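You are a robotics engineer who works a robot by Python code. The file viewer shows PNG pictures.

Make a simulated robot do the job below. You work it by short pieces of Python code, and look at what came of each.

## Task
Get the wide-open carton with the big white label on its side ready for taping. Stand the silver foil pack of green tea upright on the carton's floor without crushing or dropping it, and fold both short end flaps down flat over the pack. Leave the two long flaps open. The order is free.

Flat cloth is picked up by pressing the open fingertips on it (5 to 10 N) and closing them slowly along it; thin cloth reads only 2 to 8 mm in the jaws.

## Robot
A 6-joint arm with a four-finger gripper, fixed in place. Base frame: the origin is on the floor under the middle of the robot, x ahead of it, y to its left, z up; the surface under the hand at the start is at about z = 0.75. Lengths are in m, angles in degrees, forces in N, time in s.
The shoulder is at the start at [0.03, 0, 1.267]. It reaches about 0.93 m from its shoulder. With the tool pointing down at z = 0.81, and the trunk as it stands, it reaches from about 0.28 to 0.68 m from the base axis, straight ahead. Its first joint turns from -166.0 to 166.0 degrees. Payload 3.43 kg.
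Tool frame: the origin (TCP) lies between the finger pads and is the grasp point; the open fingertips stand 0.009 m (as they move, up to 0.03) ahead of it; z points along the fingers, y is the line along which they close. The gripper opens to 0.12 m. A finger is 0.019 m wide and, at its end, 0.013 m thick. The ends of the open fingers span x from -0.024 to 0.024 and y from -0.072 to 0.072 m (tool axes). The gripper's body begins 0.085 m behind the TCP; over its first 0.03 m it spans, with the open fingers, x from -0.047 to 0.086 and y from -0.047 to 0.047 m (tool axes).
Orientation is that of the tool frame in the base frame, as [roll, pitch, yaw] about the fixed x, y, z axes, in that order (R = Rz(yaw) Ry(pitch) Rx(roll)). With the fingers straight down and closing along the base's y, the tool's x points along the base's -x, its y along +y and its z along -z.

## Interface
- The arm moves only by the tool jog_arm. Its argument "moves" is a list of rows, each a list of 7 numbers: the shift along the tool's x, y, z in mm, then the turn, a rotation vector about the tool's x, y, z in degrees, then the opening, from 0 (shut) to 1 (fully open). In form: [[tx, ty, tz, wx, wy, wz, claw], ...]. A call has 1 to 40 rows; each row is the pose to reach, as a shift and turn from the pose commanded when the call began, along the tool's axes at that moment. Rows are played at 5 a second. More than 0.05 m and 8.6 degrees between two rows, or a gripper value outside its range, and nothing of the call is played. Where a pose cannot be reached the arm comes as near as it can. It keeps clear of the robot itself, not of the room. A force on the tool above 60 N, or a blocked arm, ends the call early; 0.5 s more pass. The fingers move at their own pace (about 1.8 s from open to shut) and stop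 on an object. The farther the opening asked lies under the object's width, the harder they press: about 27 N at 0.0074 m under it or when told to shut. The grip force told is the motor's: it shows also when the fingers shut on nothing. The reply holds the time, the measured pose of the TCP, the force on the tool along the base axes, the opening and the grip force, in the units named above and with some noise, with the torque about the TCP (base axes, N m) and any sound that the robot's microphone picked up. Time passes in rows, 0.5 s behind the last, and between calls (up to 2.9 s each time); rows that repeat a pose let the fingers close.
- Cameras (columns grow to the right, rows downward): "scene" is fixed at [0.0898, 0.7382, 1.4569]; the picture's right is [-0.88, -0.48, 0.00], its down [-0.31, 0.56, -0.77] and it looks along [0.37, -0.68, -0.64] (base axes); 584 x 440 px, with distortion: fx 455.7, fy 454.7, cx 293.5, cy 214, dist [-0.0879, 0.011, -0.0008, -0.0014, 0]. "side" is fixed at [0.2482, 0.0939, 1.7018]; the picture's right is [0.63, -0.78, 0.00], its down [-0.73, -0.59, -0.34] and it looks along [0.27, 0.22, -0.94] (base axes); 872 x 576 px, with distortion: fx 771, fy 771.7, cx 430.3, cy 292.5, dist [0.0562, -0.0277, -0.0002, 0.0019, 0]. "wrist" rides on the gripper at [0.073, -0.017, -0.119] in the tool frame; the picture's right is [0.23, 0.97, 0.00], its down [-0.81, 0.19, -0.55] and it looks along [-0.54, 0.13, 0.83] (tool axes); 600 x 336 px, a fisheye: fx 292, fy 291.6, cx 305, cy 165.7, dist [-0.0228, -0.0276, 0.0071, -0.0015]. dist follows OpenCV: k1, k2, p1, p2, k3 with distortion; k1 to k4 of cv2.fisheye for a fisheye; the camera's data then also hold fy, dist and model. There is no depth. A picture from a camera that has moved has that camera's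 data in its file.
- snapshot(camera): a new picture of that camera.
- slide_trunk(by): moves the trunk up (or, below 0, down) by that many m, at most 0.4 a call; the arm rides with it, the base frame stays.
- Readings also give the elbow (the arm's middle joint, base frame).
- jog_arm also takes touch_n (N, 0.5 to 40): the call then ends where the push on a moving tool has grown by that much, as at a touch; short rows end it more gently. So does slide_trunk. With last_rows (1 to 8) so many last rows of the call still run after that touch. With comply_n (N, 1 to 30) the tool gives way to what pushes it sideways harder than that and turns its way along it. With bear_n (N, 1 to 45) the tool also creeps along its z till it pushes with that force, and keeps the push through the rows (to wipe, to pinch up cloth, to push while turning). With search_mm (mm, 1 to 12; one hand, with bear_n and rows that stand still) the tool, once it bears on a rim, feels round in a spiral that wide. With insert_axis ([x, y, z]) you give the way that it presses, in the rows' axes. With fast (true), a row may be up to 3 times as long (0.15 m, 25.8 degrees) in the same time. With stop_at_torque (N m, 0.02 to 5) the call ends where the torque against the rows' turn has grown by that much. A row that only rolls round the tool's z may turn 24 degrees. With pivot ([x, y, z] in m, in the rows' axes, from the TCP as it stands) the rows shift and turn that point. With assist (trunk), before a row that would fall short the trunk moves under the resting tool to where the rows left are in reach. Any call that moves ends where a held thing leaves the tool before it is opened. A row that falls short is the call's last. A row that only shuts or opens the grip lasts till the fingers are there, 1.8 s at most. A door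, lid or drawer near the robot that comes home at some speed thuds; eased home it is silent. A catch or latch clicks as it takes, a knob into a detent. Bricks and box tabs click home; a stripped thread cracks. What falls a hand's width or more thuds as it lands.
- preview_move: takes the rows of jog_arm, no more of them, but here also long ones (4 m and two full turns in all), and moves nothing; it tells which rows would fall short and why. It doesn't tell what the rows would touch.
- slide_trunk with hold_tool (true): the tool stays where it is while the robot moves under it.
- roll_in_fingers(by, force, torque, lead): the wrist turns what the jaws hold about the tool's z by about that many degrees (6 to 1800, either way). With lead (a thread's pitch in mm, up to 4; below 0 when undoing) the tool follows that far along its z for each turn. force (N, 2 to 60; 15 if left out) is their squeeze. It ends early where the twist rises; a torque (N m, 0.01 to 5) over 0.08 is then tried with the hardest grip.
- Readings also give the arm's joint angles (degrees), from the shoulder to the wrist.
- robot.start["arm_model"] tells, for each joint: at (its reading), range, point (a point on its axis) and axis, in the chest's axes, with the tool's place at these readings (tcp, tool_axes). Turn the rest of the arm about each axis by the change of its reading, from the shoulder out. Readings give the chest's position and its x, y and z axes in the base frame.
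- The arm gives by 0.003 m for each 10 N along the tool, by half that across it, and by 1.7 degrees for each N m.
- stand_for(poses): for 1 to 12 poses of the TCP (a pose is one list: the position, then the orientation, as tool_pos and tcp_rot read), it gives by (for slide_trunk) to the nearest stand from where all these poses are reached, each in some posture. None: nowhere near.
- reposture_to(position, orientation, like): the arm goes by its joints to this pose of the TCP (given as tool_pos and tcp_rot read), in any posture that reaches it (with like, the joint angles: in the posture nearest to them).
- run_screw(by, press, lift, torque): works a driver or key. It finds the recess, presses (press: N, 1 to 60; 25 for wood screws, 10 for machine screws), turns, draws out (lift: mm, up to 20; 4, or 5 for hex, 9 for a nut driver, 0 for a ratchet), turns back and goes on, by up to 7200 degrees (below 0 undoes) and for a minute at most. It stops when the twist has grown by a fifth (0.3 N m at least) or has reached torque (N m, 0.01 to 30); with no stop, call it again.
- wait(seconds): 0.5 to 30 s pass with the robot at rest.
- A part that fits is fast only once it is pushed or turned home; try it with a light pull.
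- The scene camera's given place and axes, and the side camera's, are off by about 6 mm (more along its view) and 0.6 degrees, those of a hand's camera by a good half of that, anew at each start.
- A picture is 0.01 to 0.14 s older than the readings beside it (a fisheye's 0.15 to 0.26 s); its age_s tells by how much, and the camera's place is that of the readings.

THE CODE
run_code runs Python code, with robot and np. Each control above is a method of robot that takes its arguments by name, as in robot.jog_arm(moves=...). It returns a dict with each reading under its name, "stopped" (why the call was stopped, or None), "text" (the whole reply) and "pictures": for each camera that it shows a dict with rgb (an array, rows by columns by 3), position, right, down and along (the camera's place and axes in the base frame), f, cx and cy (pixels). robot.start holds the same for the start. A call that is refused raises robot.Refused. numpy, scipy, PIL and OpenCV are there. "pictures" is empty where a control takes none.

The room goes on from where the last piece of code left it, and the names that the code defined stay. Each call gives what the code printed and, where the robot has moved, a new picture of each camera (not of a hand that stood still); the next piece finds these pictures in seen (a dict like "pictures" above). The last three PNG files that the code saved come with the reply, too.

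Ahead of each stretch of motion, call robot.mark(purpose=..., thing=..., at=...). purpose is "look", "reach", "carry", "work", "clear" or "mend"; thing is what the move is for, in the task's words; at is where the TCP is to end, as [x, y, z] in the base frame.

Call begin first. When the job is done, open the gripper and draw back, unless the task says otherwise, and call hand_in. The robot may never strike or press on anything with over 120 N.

Request:
begin()

```text
The code runs in /workdir/runs/start0.
time_s: 0.0
tool_pos: [0.5569, 0.0219, 1.0811]
tcp_rot: [180.0, 0.1, -179.9]
ft_force: [0.4, 0.4, -0.3]
ft_torque: [-0.01, -0.02, 0.02]
opening: 0.1195
finger_force: 0.0
joint angles: [-2.2, 40.1, 0.0, 90.7, 0.0, 49.2, 2.2]
elbow: [0.2868, 0.0094, 1.5137]
trunk travel left (down, up): [-0.179, 0.261]
chest position: [-0.0004, -0.0014, 1.2681]
chest axes: [[1.0, 0.0004, 0.0], [-0.0004, 1.0, 0.0], [0.0, 0.0, 1.0]]
at 0 s; pictures: scene, wrist, side
```

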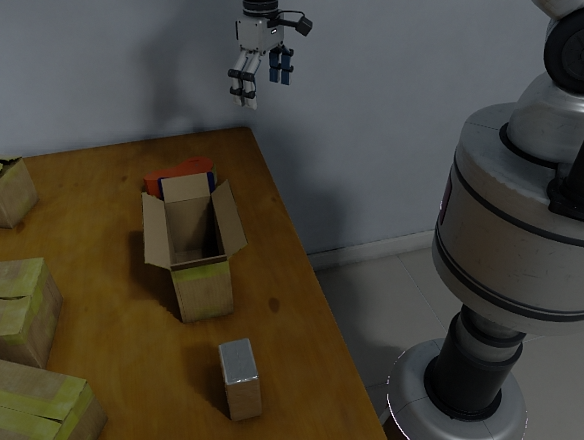

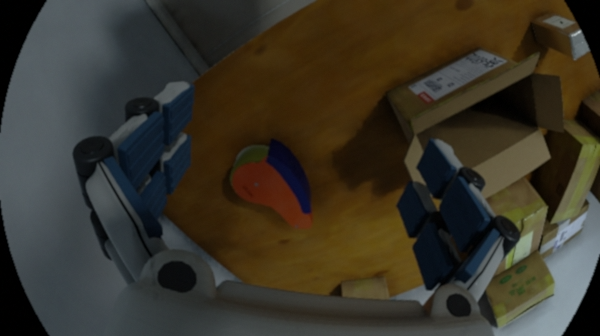

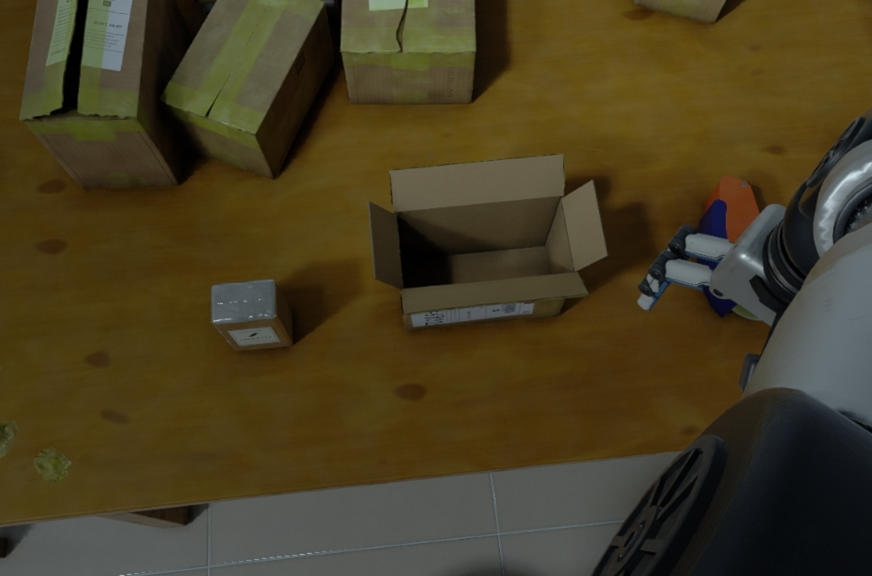

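```python
import cv2, json
from PIL import Image
S=robot.start
print(S.keys())
print(S['arm_model'])
for k,p in S['pictures'].items():
    print(k,{a:b for a,b in p.items() if a!='rgb'})
def crop(p,box,sc,name,gain=1.6,grid=None):
    im=p['rgb'] if isinstance(p,dict) else p
    x0,y0,x1,y1=box
    c=im[y0:y1,x0:x1].astype(np.float32)/255
    c=np.clip((c*gain),0,1)**0.8
    c=cv2.resize((c*255).astype(np.uint8),None,fx=sc,fy=sc,interpolation=cv2.INTER_CUBIC)
    if grid:
        for x in range((x0//grid+1)*grid,x1,grid):
            X=int((x-x0+.5)*sc); cv2.line(c,(X,0),(X,8),(255,255,0),1); cv2.putText(c,str(x),(X-12,20),0,0.4,(255,255,0),1)
        for y in range((y0//grid+1)*grid,y1,grid):
            Y=int((y-y0+.5)*sc); cv2.line(c,(0,Y),(8,Y),(255,255,0),1); cv2.putText(c,str(y),(10,Y+4),0,0.4,(255,255,0),1)
    Image.fromarray(c).save(name)
P=S['pictures']
crop(P['side'],(350,135,630,345),4,'a.png',grid=20)
crop(P['scene'],(120,150,280,340),6,'b.png',grid=20)
crop(P['side'],(190,260,320,370),8,'c.png',grid=10)
```

```text
dict_keys(['stopped', 'text', 'time_s', 'tool_pos', 'tcp_rot', 'ft_force', 'ft_torque', 'opening', 'finger_force', 'joint angles', 'elbow', 'trunk travel left (down, up)', 'chest position', 'chest axes', 'pictures', 'arm_model'])
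{'at': [-2.24, 40.1, 0.0, 90.72, 0.0, 49.18, 2.21], 'range': [[-164.0, 164.0], [-84.0, 118.0], [0.0, 0.0], [2.0, 147.0], [-164.0, 164.0], [-115.0, 115.0], [-172.0, 172.0]], 'point': [[0.03, 0.0, -0.1638], [0.03, 0.0, 0.0], [0.0983, 0.0027, 0.0811], [0.2859, 0.01, 0.2466], [0.389, 0.0141, 0.2064], [0.5569, 0.0206, 0.0613], [0.5569, 0.0206, -0.0087]], 'axis': [[0.0, 0.0, -1.0], [-0.0391, 0.9992, 0.0], [0.0, 0.0, 0.0], [-0.0391, 0.9992, 0.0], [0.7563, 0.0296, -0.6536], [-0.0392, 0.9992, 0.0], [0.0001, 0.0, -1.0]], 'slides': [False, False, False, False, False, False, False], 'tcp': [0.5569, 0.0206, -0.1867], 'tool_axes': [[-1.0, -0.0005, -0.0001], [-0.0005, 1.0, 0.0], [0.0001, 0.0, -1.0]]}
scene {'position': array([0.0898, 0.7382, 1.4569]), 'right': array([-0.8751, -0.4839,  0.    ]), 'down': array([-0.3078,  0.5568, -0.7715]), 'along': array([ 0.3733, -0.6752, -0.6362]), 'f': 455.7, 'cx': 293.5, 'cy': 214.0, 'fy': 454.7, 'dist': array([-0.0879,  0.011 , -0.0008, -0.0014,  0.    ]), 'model': 'radial', 'age_s': 0.087}
wrist {'position': array([0.4848, 0.0024, 1.1978]), 'right': array([-2.322e-01,  9.726e-01,  4.000e-04]), 'down': array([0.8104, 0.1933, 0.553 ]), 'along': array([ 0.5378,  0.1287, -0.8332]), 'f': 292.0, 'cx': 305.0, 'cy': 165.7, 'fy': 291.6, 'dist': array([-0.0228, -0.0276,  0.0071, -0.0015]), 'model': 'fisheye', 'age_s': 0.192}
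side {'position': array([0.2482, 0.0939, 1.7018]), 'right': array([ 0.6298, -0.7768,  0.    ]), 'down': array([-0.7299, -0.5918, -0.342 ]), 'along': array([ 0.2656,  0.2154, -0.9397]), 'f': 771.0, 'cx': 430.3, 'cy': 292.5, 'fy': 771.7, 'dist': array([ 0.0562, -0.0277, -0.0002,  0.0019,  0.    ]), 'model': 'radial', 'age_s': 0.067}
at 0 s; pictures: a.png, b.png, c.png
```

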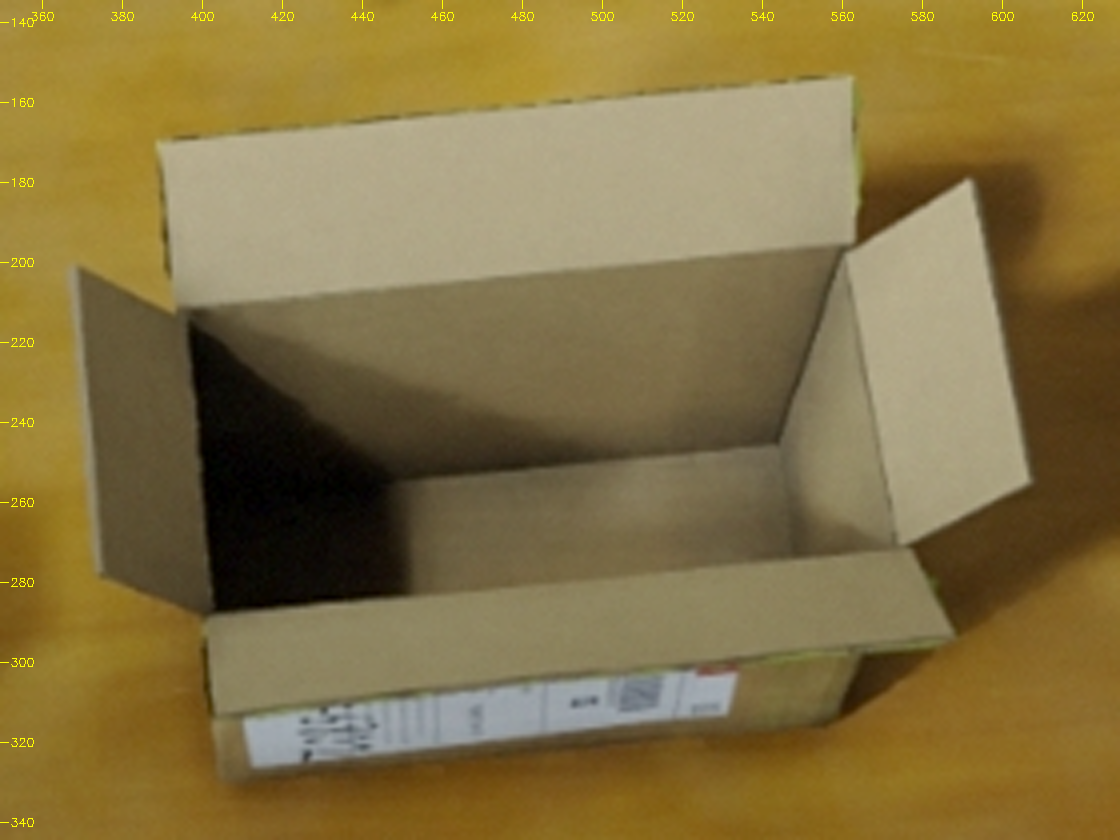

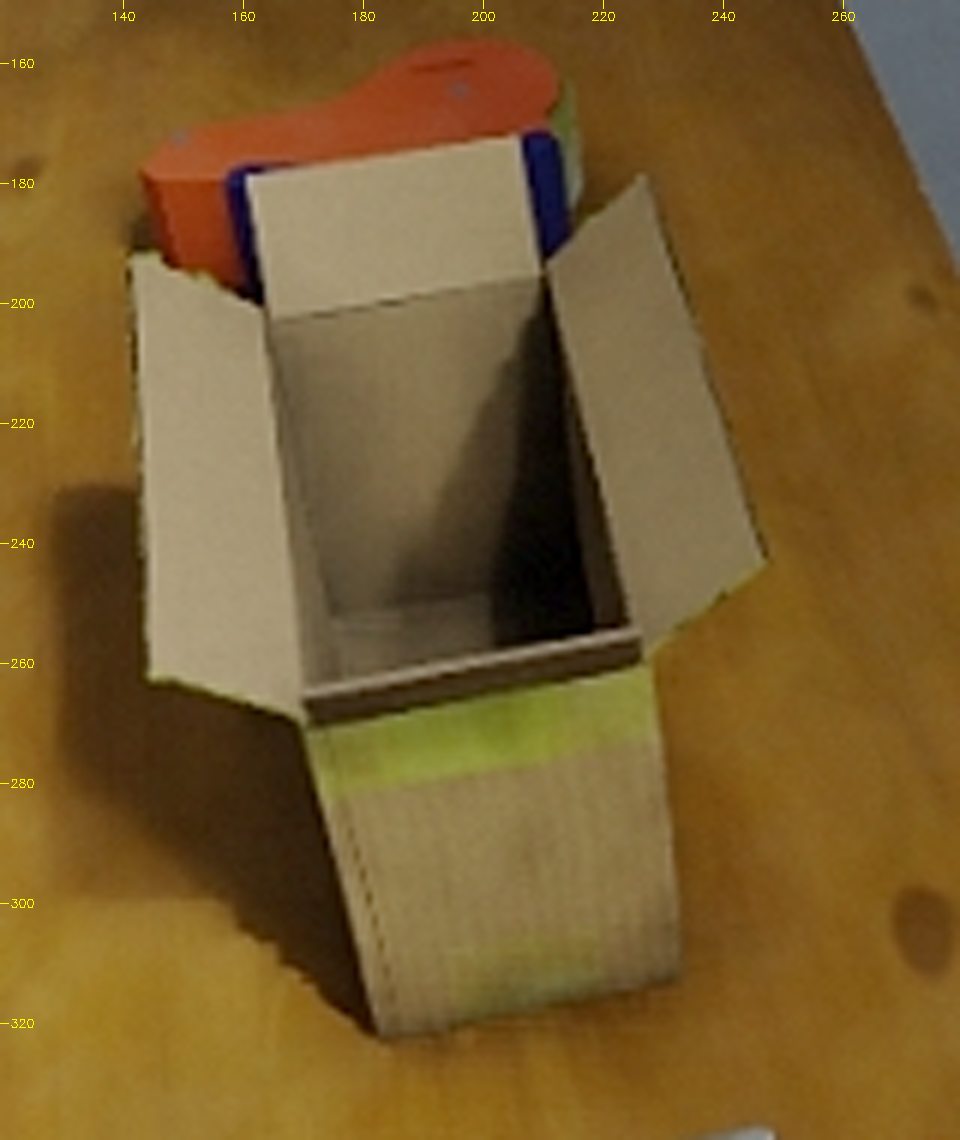

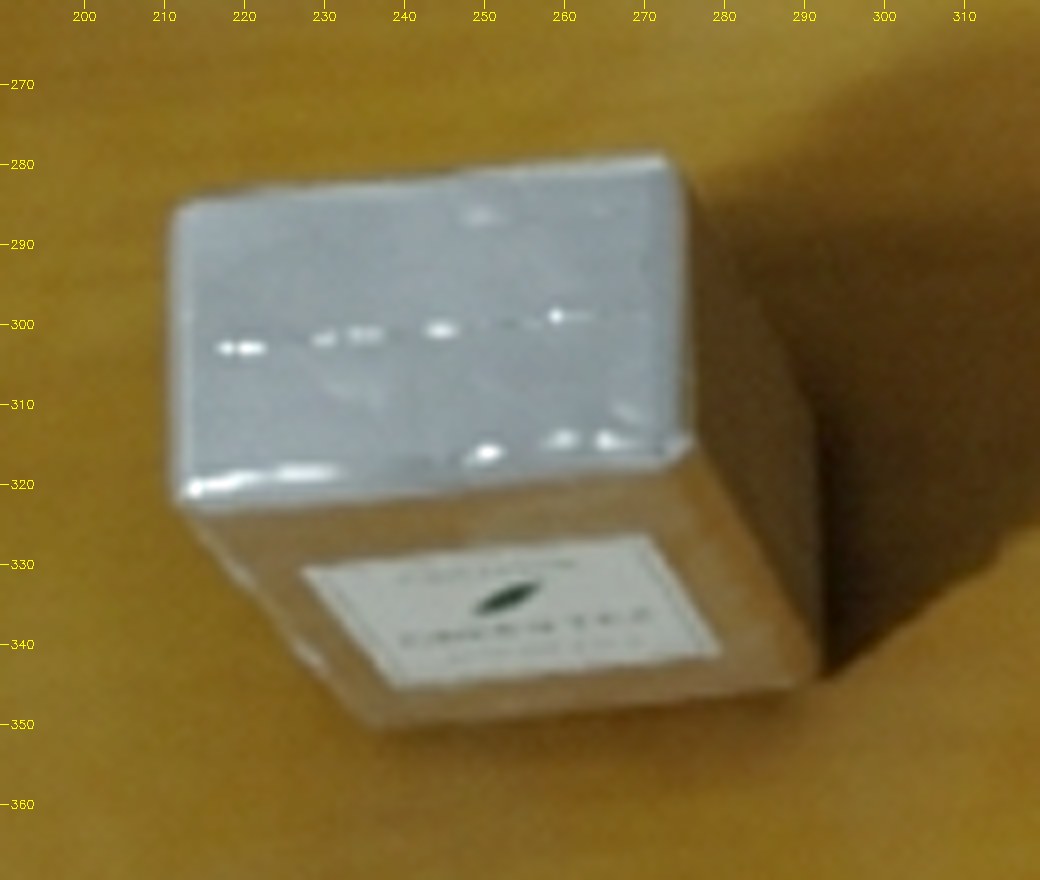

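```python
def avg(cam,n=6):
    ps=[robot.snapshot(camera=cam)['pictures'][cam] for _ in range(n)]
    p=dict(ps[-1]); p['rgb']=np.mean([q['rgb'].astype(float) for q in ps],0).astype(np.uint8); return p
P0={c:avg(c,4) for c in ['scene','side','wrist']}
crop(P0['scene'],(200,325,290,430),10,'a.png',grid=10)
crop(P0['wrist'],(370,0,600,210),5,'b.png',grid=20,gain=2)
crop(P0['scene'],(210,0,330,125),8,'c.png',grid=10,gain=2)
```

```text
at 0 s; pictures: a.png, b.png, c.png
```

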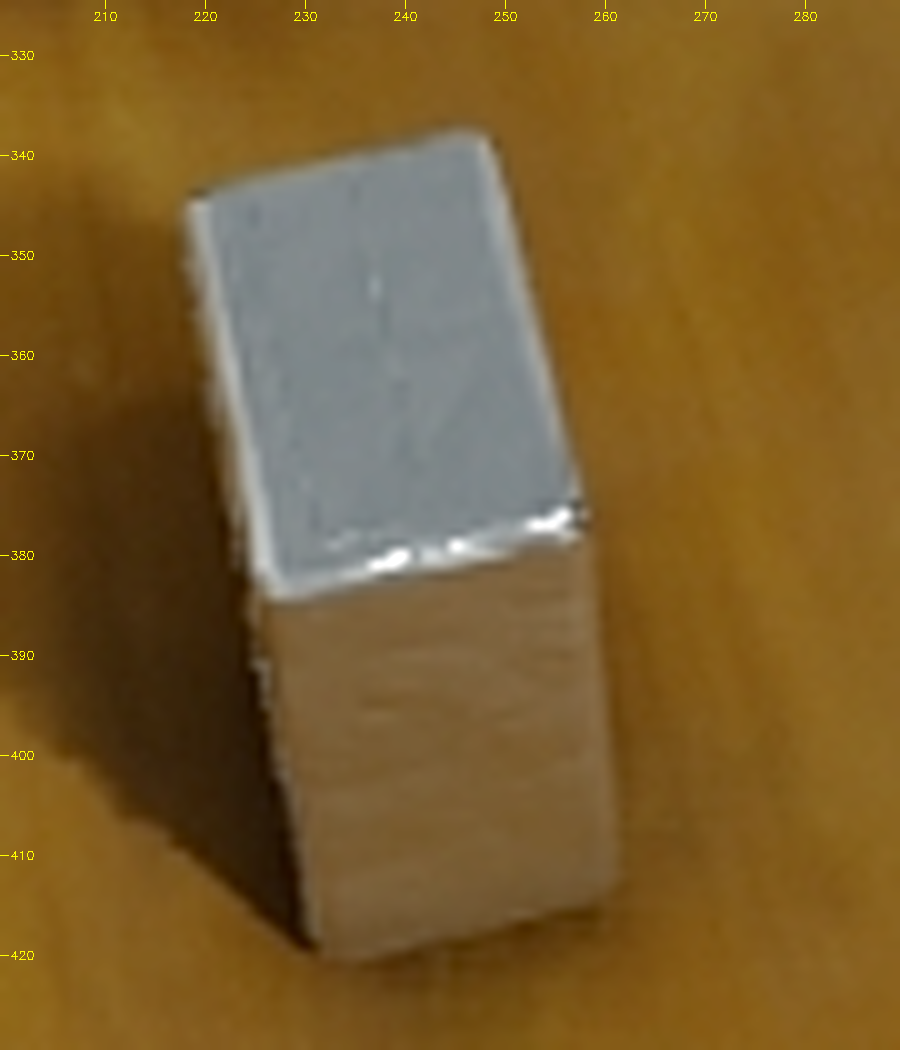

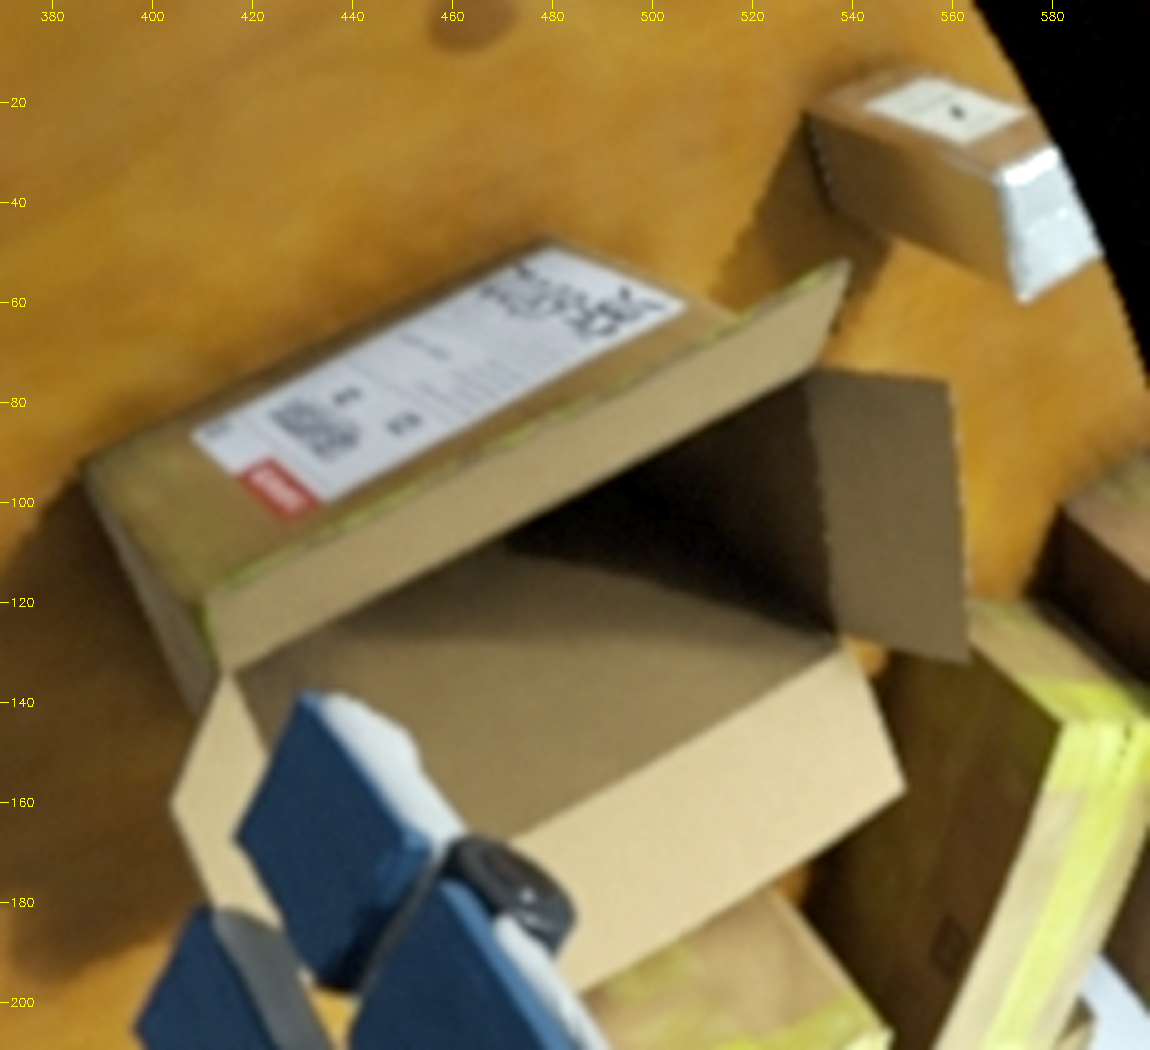

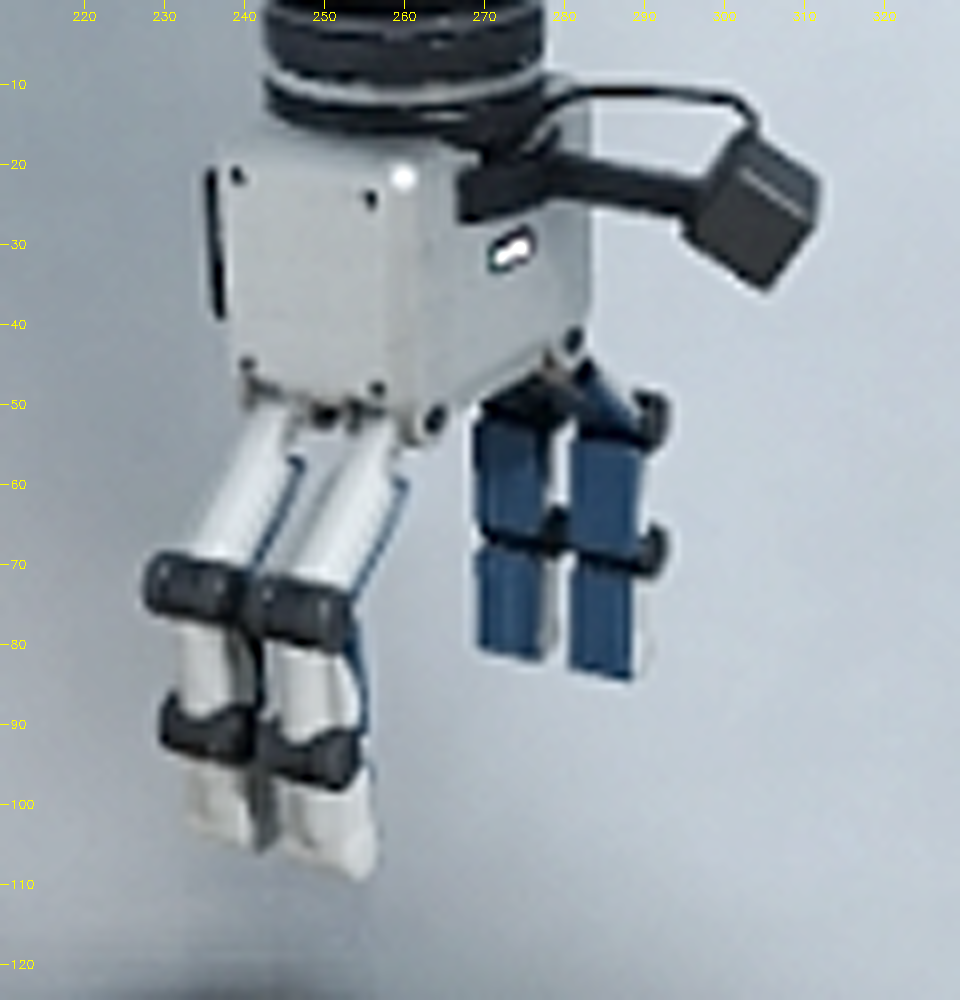

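```python
from scipy.spatial.transform import Rotation as Rot
from scipy.optimize import least_squares
np.set_printoptions(precision=4,suppress=True)
def camR(p):
    M=np.array([p['right'],p['down'],p['along']],float); U,_,V=np.linalg.svd(M); return U@V
def proj(p,X,d=None):
    X=np.atleast_2d(np.array(X,float)); R=camR(p); c=np.array(p['position'],float)
    Y=(X-c)@R.T
    if d is not None: Y=Rot.from_rotvec(d[3:]).apply(Y-d[:3])
    x=Y[:,0]/Y[:,2]; y=Y[:,1]/Y[:,2]; k=p['dist']
    if p['model']=='fisheye':
        r=np.hypot(Y[:,0],Y[:,1]); t=np.arctan2(r,Y[:,2]); td=t*(1+k[0]*t**2+k[1]*t**4+k[2]*t**6+k[3]*t**8)
        xd=td*Y[:,0]/r; yd=td*Y[:,1]/r
    else:
        r2=x*x+y*y; f=1+k[0]*r2+k[1]*r2**2+k[4]*r2**3
        xd=x*f+2*k[2]*x*y+k[3]*(r2+2*x*x); yd=y*f+k[2]*(r2+2*y*y)+2*k[3]*x*y
    return np.c_[p['f']*xd+p['cx'],p['fy']*yd+p['cy']]
def cv(o,s,d): return {k:(o[0]+v[0]/s-.5,o[1]+v[1]/s-.5) for k,v in d.items()}
obs={'side':{**cv((350,135),4,dict(rLF=(188,310),rRF=(845,248),rRN=(897,547),rLN=(213,612),LF=(75,266),LN=(101,574),RF=(972,180),RN=(1031,482),FL=(160,143),FR=(852,76),NL=(214,716),NR=(955,637),bLN=(222,783),bRN=(838,718),iRF=(780,443))),
 **cv((190,260),8,dict(pLF=(170,203),pRF=(680,152),pRN=(695,455),pLN=(175,510),qLN=(370,732),qRN=(822,680)))},
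 'scene':{**cv((120,150),6,dict(rRF=(270,320),rRN=(543,274),RF=(248,176),RN=(520,137),LF=(303,693),LN=(640,630),FR=(133,256),FL=(149,678),NR=(645,175),NL=(767,560),bLF=(380,1038),bLN=(681,980),iRF=(333,612))),
 **cv((200,325),10,dict(pRF=(187,198),pRN=(487,127),pLN=(587,530),pLF=(262,603),qLF=(320,968),qLN=(622,895)))},
 'wrist':cv((370,0),5,dict(rRN=(230,675),rLN=(806,372),rLF=(838,640),LN=(948,382),LF=(970,660),RN=(172,805),NR=(208,597),NL=(848,260),FL=(905,787),bRN=(82,468),bLN=(548,237),pRN=(998,175),pRF=(1018,303),qRN=(805,110)))}
obs['side']['knot']=(410,392); obs['scene']['knot']=(274,304.5); obs['wrist']['knot']=(464,2)
names=sorted({k for c in obs for k in obs[c] if sum(k in obs[d] for d in obs)>1})
cams=list(obs)
def res(v):
    r=[]
    for i,c in enumerate(cams):
        d=v[6*i:6*i+6]; s=.55 if c=='wrist' else 1
        r+=list(d[:3]/(np.array([.004,.004,.006])*s))+list(d[3:]/(np.radians(.4)*s))
        for k,uv in obs[c].items():
            if k in names:
                j=18+3*names.index(k); r+=list((proj(P[c],v[j:j+3],d)[0]-uv)/.7)
    return np.array(r)
v0=np.r_[np.zeros(18),np.tile([.5,.25,.85],len(names))]
sol=least_squares(res,v0); print(sol.cost)
D={c:sol.x[6*i:6*i+6] for i,c in enumerate(cams)}; print(D)
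X={k:sol.x[18+3*i:21+3*i] for i,k in enumerate(names)}
for k in X: print(k,X[k],[np.round(proj(P[c],X[k],D[c])[0]-obs[c][k],1) for c in cams if k in obs[c]])
```

```text
10.544644826122152
{'side': array([ 0.0011,  0.0022,  0.0012, -0.0058, -0.0021, -0.0024]), 'scene': array([-0.0014, -0.0016, -0.0031, -0.0022, -0.0015,  0.0019]), 'wrist': array([ 0.0004, -0.0002,  0.0004, -0.0013,  0.0006,  0.0022])}
FL [0.5568 0.4002 0.9269] [array([-0.4, -0. ]), array([ 0.1, -0.2]), array([-0.5,  0.1])]
FR [0.6961 0.2593 0.929 ] [array([-0.,  0.]), array([-0.1, -0. ])]
LF [0.5093 0.3899 0.9355] [array([-0. ,  0.2]), array([-0.2, -0. ]), array([0.1, 0.1])]
LN [0.4446 0.3255 0.9346] [array([0.2, 0.1]), array([-0.1,  0.2]), array([ 0.3, -0.1])]
NL [0.4345 0.2783 0.9267] [array([0.3, 0.3]), array([0. , 0.3]), array([0.4, 0.3])]
NR [0.5748 0.1391 0.9282] [array([-0.1,  0.2]), array([0.4, 0.2]), array([-0. ,  0.5])]
RF [0.6861 0.2127 0.9357] [array([-0.,  0.]), array([-0.1, -0. ])]
RN [0.6214 0.1483 0.9347] [array([-0. ,  0.1]), array([-0.2, -0.1]), array([-0., -0.])]
bLN [0.4626 0.3055 0.7491] [array([ 0.2, -0.7]), array([0.4, 0.2]), array([-0. , -0.7])]
bRN [0.5984 0.1623 0.7644] [array([-0. ,  0.1]), array([0. , 0.2])]
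iRF [0.6674 0.234  0.7586] [array([ 0. , -0.1]), array([0.2, 0.1])]
knot [0.4027 0.2485 0.75  ] [array([-0.1,  0.1]), array([0.7, 0. ]), array([-0. ,  0.8])]
pLF [0.3373 0.4888 0.8654] [array([ 0.1, -0.3]), array([0.4, 0.1])]
pLN [0.3042 0.4557 0.8643] [array([-0.,  0.]), array([-0., -0.])]
pRF [0.389  0.4375 0.8642] [array([-0.1,  0. ]), array([-0.4, -0.2]), array([-0.1, -0.4])]
pRN [0.3559 0.404  0.8648] [array([-0.3,  0.2]), array([-0.4, -0.3]), array([-0.3, -0. ])]
qLN [0.3046 0.455  0.7508] [array([-0.,  0.]), array([-0., -0.])]
qRN [0.3564 0.4051 0.7514] [array([ 0. , -0.5]), array([-0.1, -0.7])]
rLF [0.532  0.3706 0.8961] [array([-0.2,  0.5]), array([-0.1,  0.8])]
rLN [0.4652 0.3056 0.8975] [array([ 0. , -0.2]), array([-0. , -0.2])]
rRF [0.667  0.2346 0.8969] [array([-0.1,  0.3]), array([-0.4, -0.2])]
rRN [0.6014 0.1689 0.8964] [array([ 0.5, -0.5]), array([-0.2,  0. ]), array([ 0.3, -0.9])]
at 0 s; pictures: none, as the robot has not moved
```

```python
from scipy.interpolate import BSpline
C=np.mean([X[k] for k in ['rLF','rLN','rRF','rRN']],0)
uu=(X['FR']-X['FL'])+(X['NR']-X['NL'])+(X['RF']-X['LF'])+(X['RN']-X['LN']); uu[2]=0; U=uu/np.linalg.norm(uu); V=np.cross([0,0,1],U); Z=np.array([0,0,1.])
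print(C,np.degrees(np.arctan2(U[1],U[0])))
def loc(p): p=np.array(p); return np.array([(p-C)@U,(p-C)@V,p[2]])
def W(u,v,z): p=C+u*U+v*V; p[2]=z; return p
for k in X: print(k,loc(X[k]))
PK=np.mean([X[k] for k in ['pLF','pLN','pRF','pRN']],0)
R0=np.diag([-1.,1,-1])
def Rdown(yaw): return Rot.from_euler('z',yaw,degrees=True).as_matrix()@R0
st={'p':np.array(S['tool_pos']),'R':Rot.from_euler('xyz',S['tcp_rot'],degrees=True).as_matrix(),'o':0.12}
def sync(r):
    st['p']=np.array(r['tool_pos']); st['R']=Rot.from_euler('xyz',r['tcp_rot'],degrees=True).as_matrix()
def torows(poses):
    return [[*map(float,1000*st['R'].T@(p-st['p'])),*map(float,np.degrees(Rot.from_matrix(st['R'].T@R).as_rotvec())),float(np.clip(o/0.12,0,1))] for p,R,o in poses]
def path(ctrl,R=None,o=None,step=0.04,rspan=(0,.85),ospan=(0,.8),nmin=2):
    c=np.array([st['p']]+[np.array(q,float) for q in ctrl]); k=min(2,len(c)-1)
    t=np.r_[[0]*k,np.linspace(0,1,len(c)-k+1),[1]*k]; q=BSpline(t,c,k)(np.linspace(0,1,600))
    s=np.r_[0,np.cumsum(np.linalg.norm(np.diff(q,axis=0),axis=1))]; L=s[-1]
    R=st['R'] if R is None else R; o=st['o'] if o is None else o
    w=Rot.from_matrix(st['R'].T@R).as_rotvec()
    n=max(nmin,int(np.ceil(L/step))+2)
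    sp=np.minimum(1,np.minimum(np.arange(n)+.7,n-np.arange(n)-.3)/2.5); f=np.cumsum(sp)/sp.sum()
    out=[]
    for a in f:
        p=np.array([np.interp(a*L,s,q[:,i]) for i in range(3)])
        b=np.clip((a-rspan[0])/(rspan[1]-rspan[0]),0,1); g=np.clip((a-ospan[0])/(ospan[1]-ospan[0]),0,1)
        out.append((p,st['R']@Rot.from_rotvec(w*b).as_matrix(),st['o']+(o-st['o'])*g))
    return out
def show(r):
    print(r['text']); print('stopped:',r['stopped'],' local',loc(r['tool_pos']))
def go(poses,**kw):
    r=robot.jog_arm(moves=torows(poses),**kw)
    st['p'],st['R'],st['o']=poses[-1]
    if r['stopped']: sync(r)
    show(r); return r
RG=Rdown(45.1)
pre=np.r_[PK[:2],0.915]
pl=path([np.r_[PK[:2],1.04],pre],RG,0.108)
for p,R,o in pl: print(loc(p),round(o,3))
print(robot.preview_move(moves=torows(pl))['text'])
e=list(Rot.from_matrix(RG).as_euler('xyz',degrees=True))
print(robot.stand_for(poses=[[*map(float,p),*map(float,e)] for p in [np.r_[PK[:2],0.85],np.r_[PK[:2],1.07],W(0,0,1.07),W(0,0,.85),W(.16,0,.93),W(-.16,0,.93),W(.16,0,1.0)]]))
```

```text
[0.5664 0.2699 0.8967] -45.06727842243002
FL [-0.0989  0.0852  0.9269]
FR [0.0991 0.0843 0.929 ]
LF [-0.1253  0.0443  0.9355]
LN [-0.1253 -0.0469  0.9346]
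NL [-0.0991 -0.0874  0.9267]
NR [ 0.0986 -0.0864  0.9282]
RF [0.1251 0.0443 0.9357]
RN [ 0.1249 -0.047   0.9347]
bLN [-0.0985 -0.0484  0.7491]
bRN [ 0.0988 -0.0534  0.7644]
iRF [0.0968 0.0461 0.7586]
knot [-0.1004 -0.131   0.75  ]
pLF [-0.3167 -0.0076  0.8654]
pLN [-0.3167 -0.0544  0.8643]
pRF [-0.2439 -0.0072  0.8642]
pRN [-0.2436 -0.0543  0.8648]
qLN [-0.3159 -0.0546  0.7508]
qRN [-0.244  -0.0532  0.7514]
rLF [-0.0956  0.0468  0.8961]
rLN [-0.0967 -0.0465  0.8975]
rRF [0.0961 0.0462 0.8969]
rRN [ 0.0962 -0.0465  0.8964]
[ 0.1588 -0.1785  1.0802] 0.12
[ 0.1344 -0.1703  1.0778] 0.119
[ 0.0986 -0.1583  1.0738] 0.118
[ 0.0628 -0.1462  1.0694] 0.117
[ 0.0271 -0.1342  1.0644] 0.116
[-0.0085 -0.1222  1.0587] 0.115
[-0.044  -0.1103  1.0522] 0.114
[-0.0793 -0.0984  1.0447] 0.112
[-0.1144 -0.0866  1.0359] 0.111
[-0.1491 -0.075   1.0256] 0.11
[-0.1831 -0.0635  1.0131] 0.109
[-0.2159 -0.0525  0.9976] 0.108
[-0.2464 -0.0423  0.9773] 0.108
[-0.2707 -0.0341  0.9496] 0.108
[-0.2794 -0.0312  0.9256] 0.108
[-0.2802 -0.0309  0.915 ] 0.108
every row is in reach
{'stopped': None, 'text': 'by: None', 'by': None, 'pictures': {}}
at 0 s; pictures: scene, wrist, side
```

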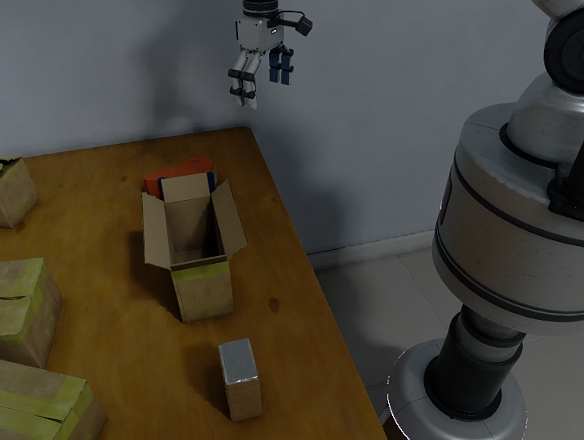

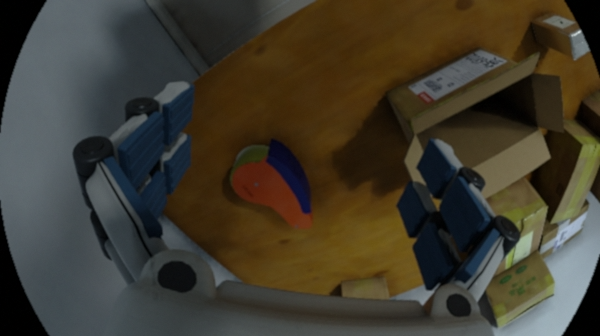

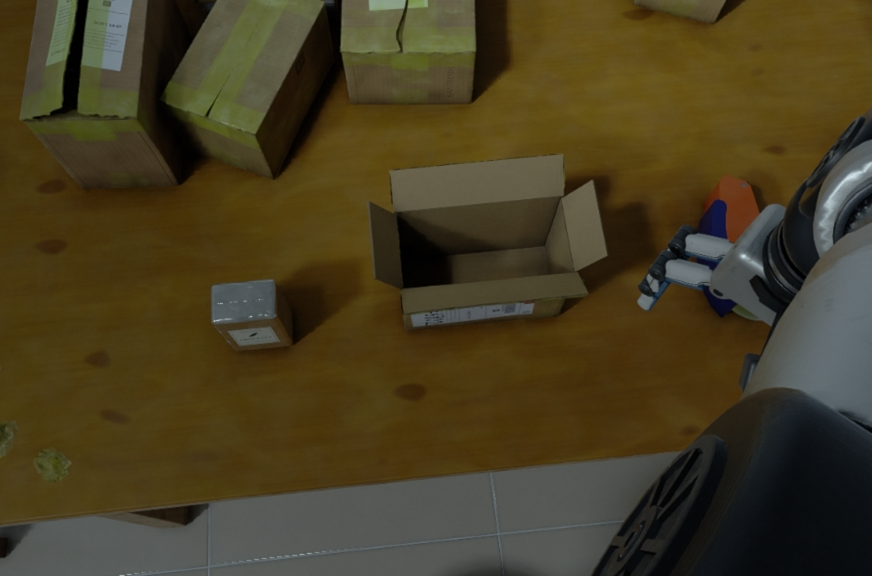

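```python
def Rt(a):  # fingers lean toward +U by a degrees
    return Rot.from_rotvec(-V*np.radians(a)).as_matrix()@RG
def pose6(p,R): return [*map(float,p),*map(float,Rot.from_matrix(R).as_euler('xyz',degrees=True))]
print(Rt(10)[:,2]@U)
for p in [np.r_[PK[:2],0.85],np.r_[PK[:2],1.07],W(0,0,1.07),W(0,0,.85),W(.16,0,.93),W(.15,0,.94),W(.145,0,.94),W(.14,0,.94),W(.13,0,.94),W(-.16,0,.93),W(.16,0,1.0),W(.15,0,.98),W(.07,0,.89)]:
    print(loc(p),[robot.stand_for(poses=[pose6(p,Rt(a))])['by'] for a in (0,5,10)], robot.preview_move(moves=torows([(p,RG,.1)]))['text'])
```

```text
0.17364817766693033
[-0.2802 -0.0309  0.85  ] [-0.1, -0.1, -0.1] every row is in reach
[-0.2802 -0.0309  1.07  ] [0.0, 0.0, 0.0] every row is in reach
[0.   0.   1.07] [0.0, 0.0, 0.0] every row is in reach
[0.   0.   0.85] [-0.1, -0.1, -0.1] every row is in reach
[ 0.16 -0.    0.93] [None, None, -0.1] every row is in reach
[0.15 0.   0.94] [None, None, 0.0] every row is in reach
[0.145 0.    0.94 ] [None, None, 0.0] every row is in reach
[0.14 0.   0.94] [None, -0.1, 0.0] every row is in reach
[0.13 0.   0.94] [None, 0.0, 0.0] every row is in reach
[-0.16  0.    0.93] [-0.1, -0.1, -0.1] every row is in reach
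[ 0.16 -0.    1.  ] [None, None, 0.0] every row is in reach
[0.15 0.   0.98] [None, None, 0.0] every row is in reach
[0.07 0.   0.89] [-0.1, -0.1, -0.1] every row is in reach
at 0 s; pictures: scene, wrist, side
```

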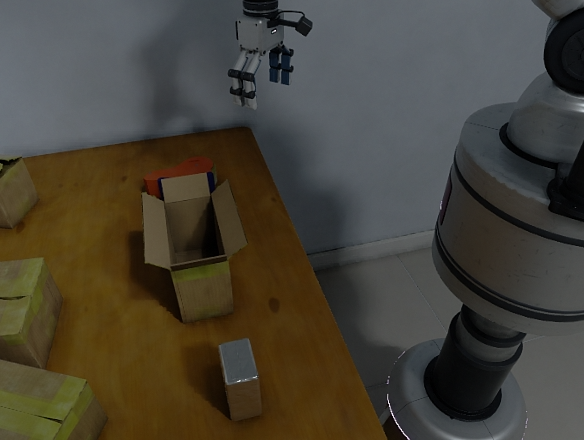

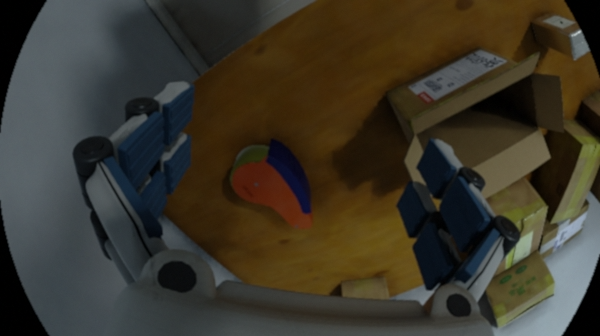

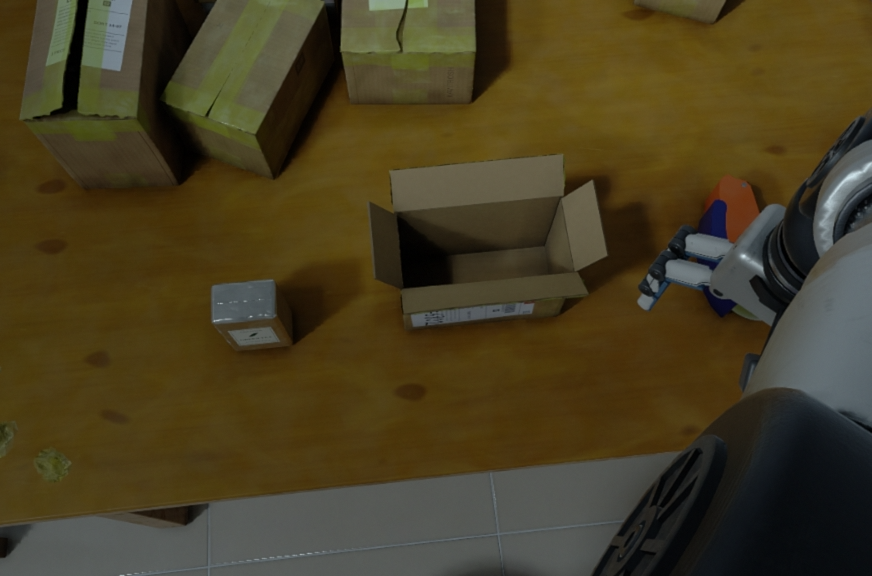

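```python
robot.mark(purpose='reach',thing='silver foil pack of green tea',at=[float(PK[0]),float(PK[1]),0.85])
r=go(pl)
P1={c:avg(c,4) for c in ['scene','side','wrist']}
def overlay(p,c,pts,box,sc,name,gain=1.8,grid=20):
    crop(p,box,sc,name,gain=gain,grid=grid); im=np.array(Image.open(name))
    for q in proj(p,pts,D[c]):
        cv2.circle(im,(int((q[0]-box[0]+.5)*sc),int((q[1]-box[1]+.5)*sc)),3,(255,0,0),-1)
    Image.fromarray(im).save(name)
overlay(P1['wrist'],'wrist',[X[k] for k in X if k[0] in 'pq'],(200,20,420,200),5,'a.png')
crop(P1['scene'],(160,180,340,430),4,'b.png',grid=20)
```

```text
time_s: 3.7
tool_pos: [0.3478, 0.4448, 0.9149]
tcp_rot: [179.9, -0.1, -134.9]
ft_force: [0.0, -0.2, 0.5]
ft_torque: [-0.01, -0.02, 0.01]
opening: 0.1083
finger_force: 0.2
joint angles: [-54.4, 60.9, 0.0, 83.5, 0.1, 35.7, 9.2]
elbow: [0.2201, 0.2683, 1.4074]
joints allow a turn about the tool's z of: [160.0, -180.0]
trunk travel left (down, up): [-0.179, 0.261]
chest position: [-0.0004, -0.0014, 1.2681]
chest axes: [[1.0, 0.0, 0.0], [0.0, 1.0, 0.0], [0.0, 0.0, 1.0]]
stopped: None  local [-0.2782 -0.0312  0.9149]
at 4 s; pictures: scene, wrist, side, a.png, b.png
```

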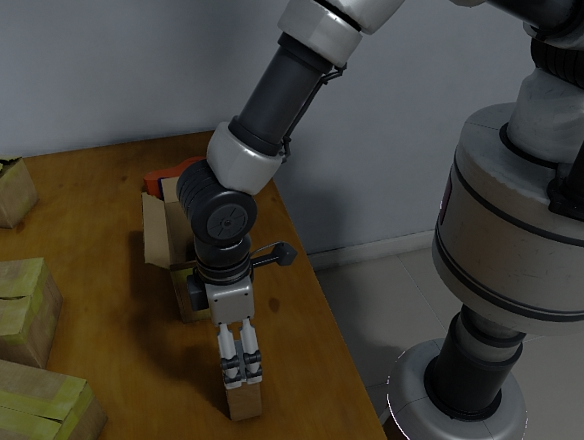

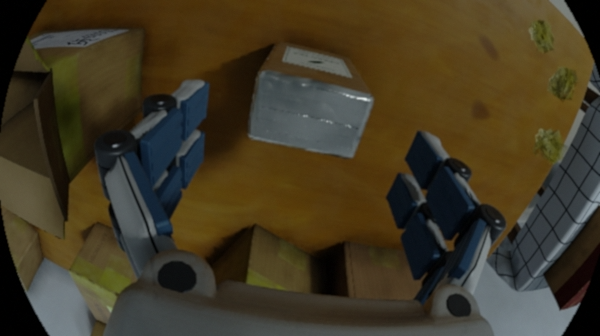

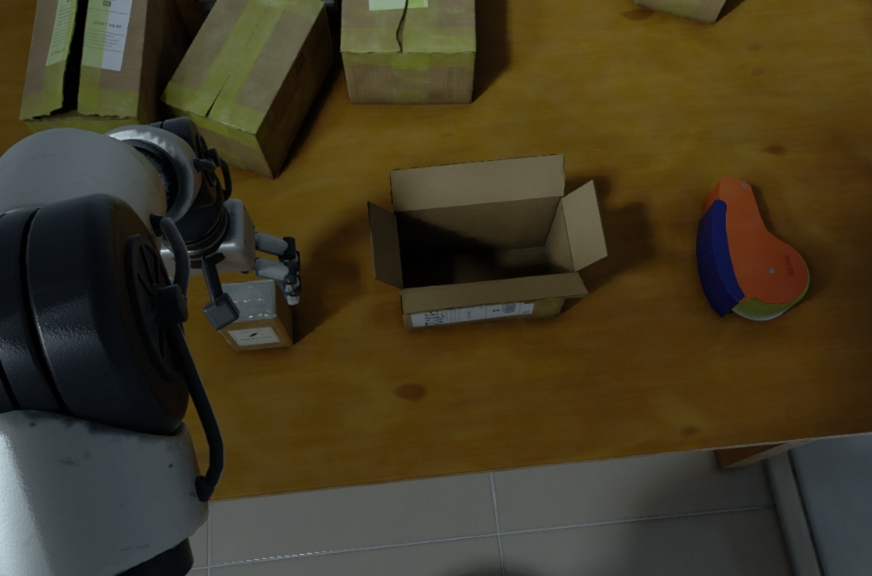

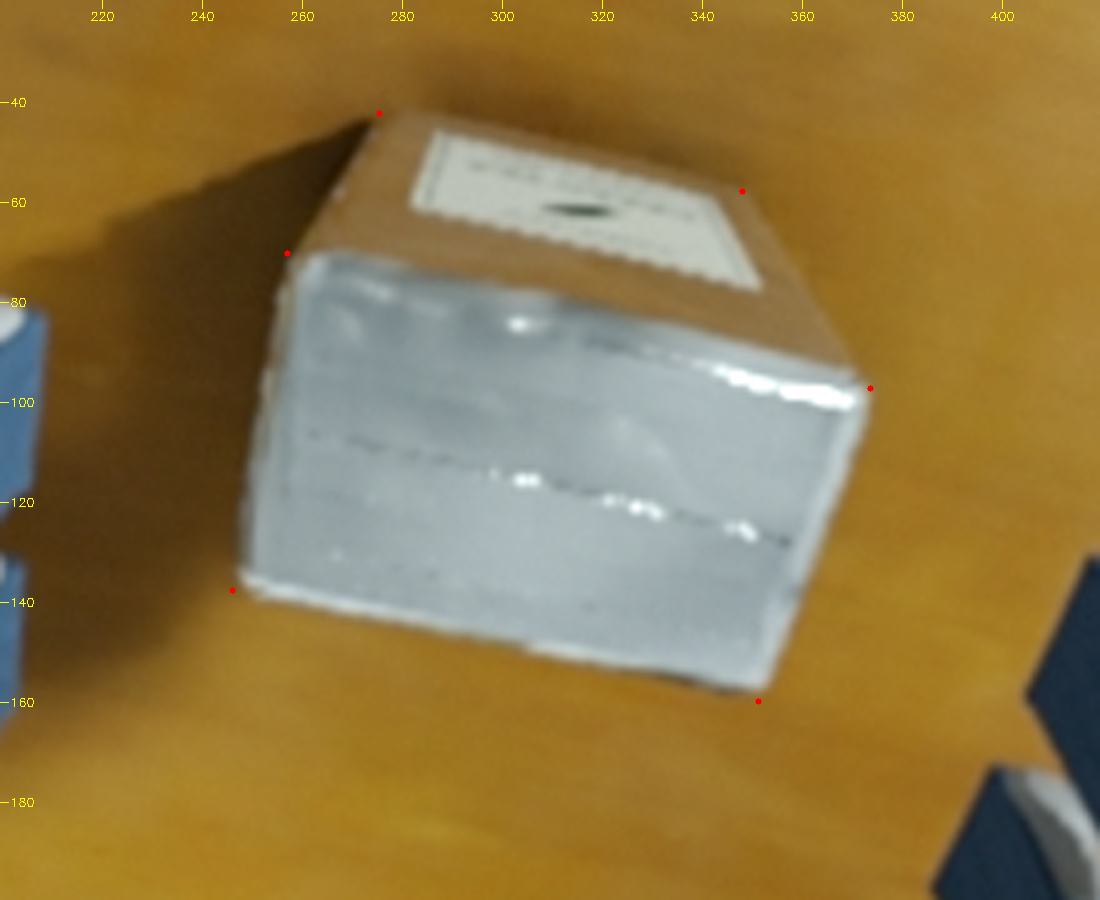

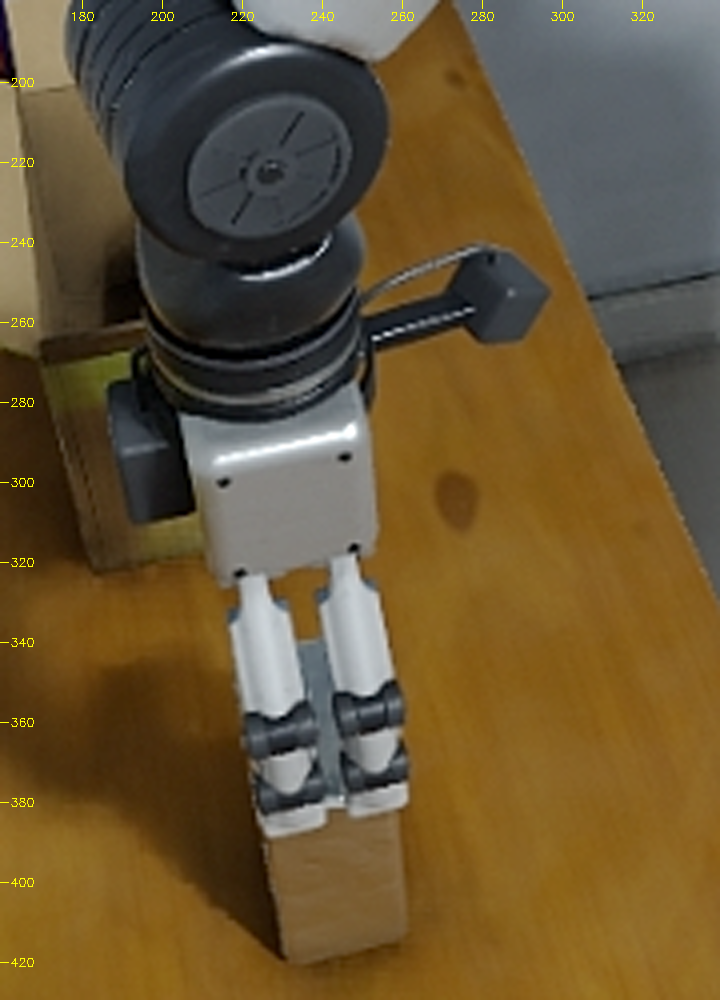

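```python
s=robot.snapshot(camera='wrist'); print(s['text'])
off=np.zeros(3)
if 'tool_pos' in s:
    off=np.array(s['tool_pos'])-st['p']; print('off',off)
G=np.r_[PK[:2],0.849]-np.r_[off[:2],0]*0.7
pl=path([G],RG,0.092,step=0.022,ospan=(0,1))
pl+=[(G,RG,0.0705)]
r=go(pl)
crop(robot.snapshot(camera='scene')['pictures']['scene'],(180,280,320,440),6,'b.png',grid=20)
```

```text
taken
time_s: 6.2
tool_pos: [0.3467, 0.446, 0.8489]
tcp_rot: [179.8, -0.2, -135.0]
ft_force: [-0.5, -0.1, -0.2]
ft_torque: [0.0, -0.03, 0.01]
opening: 0.073
finger_force: 7.7
joint angles: [-54.5, 69.7, 0.0, 78.5, 0.2, 32.0, 9.3]
elbow: [0.2279, 0.2831, 1.3557]
joints allow a turn about the tool's z of: [160.0, -180.0]
trunk travel left (down, up): [-0.179, 0.261]
chest position: [-0.0004, -0.0014, 1.2681]
chest axes: [[1.0, 0.0, 0.0], [0.0, 1.0, 0.0], [0.0, 0.0, 1.0]]
stopped: None  local [-0.2798 -0.0312  0.8489]
at 6 s; pictures: scene, wrist, side, b.png
```

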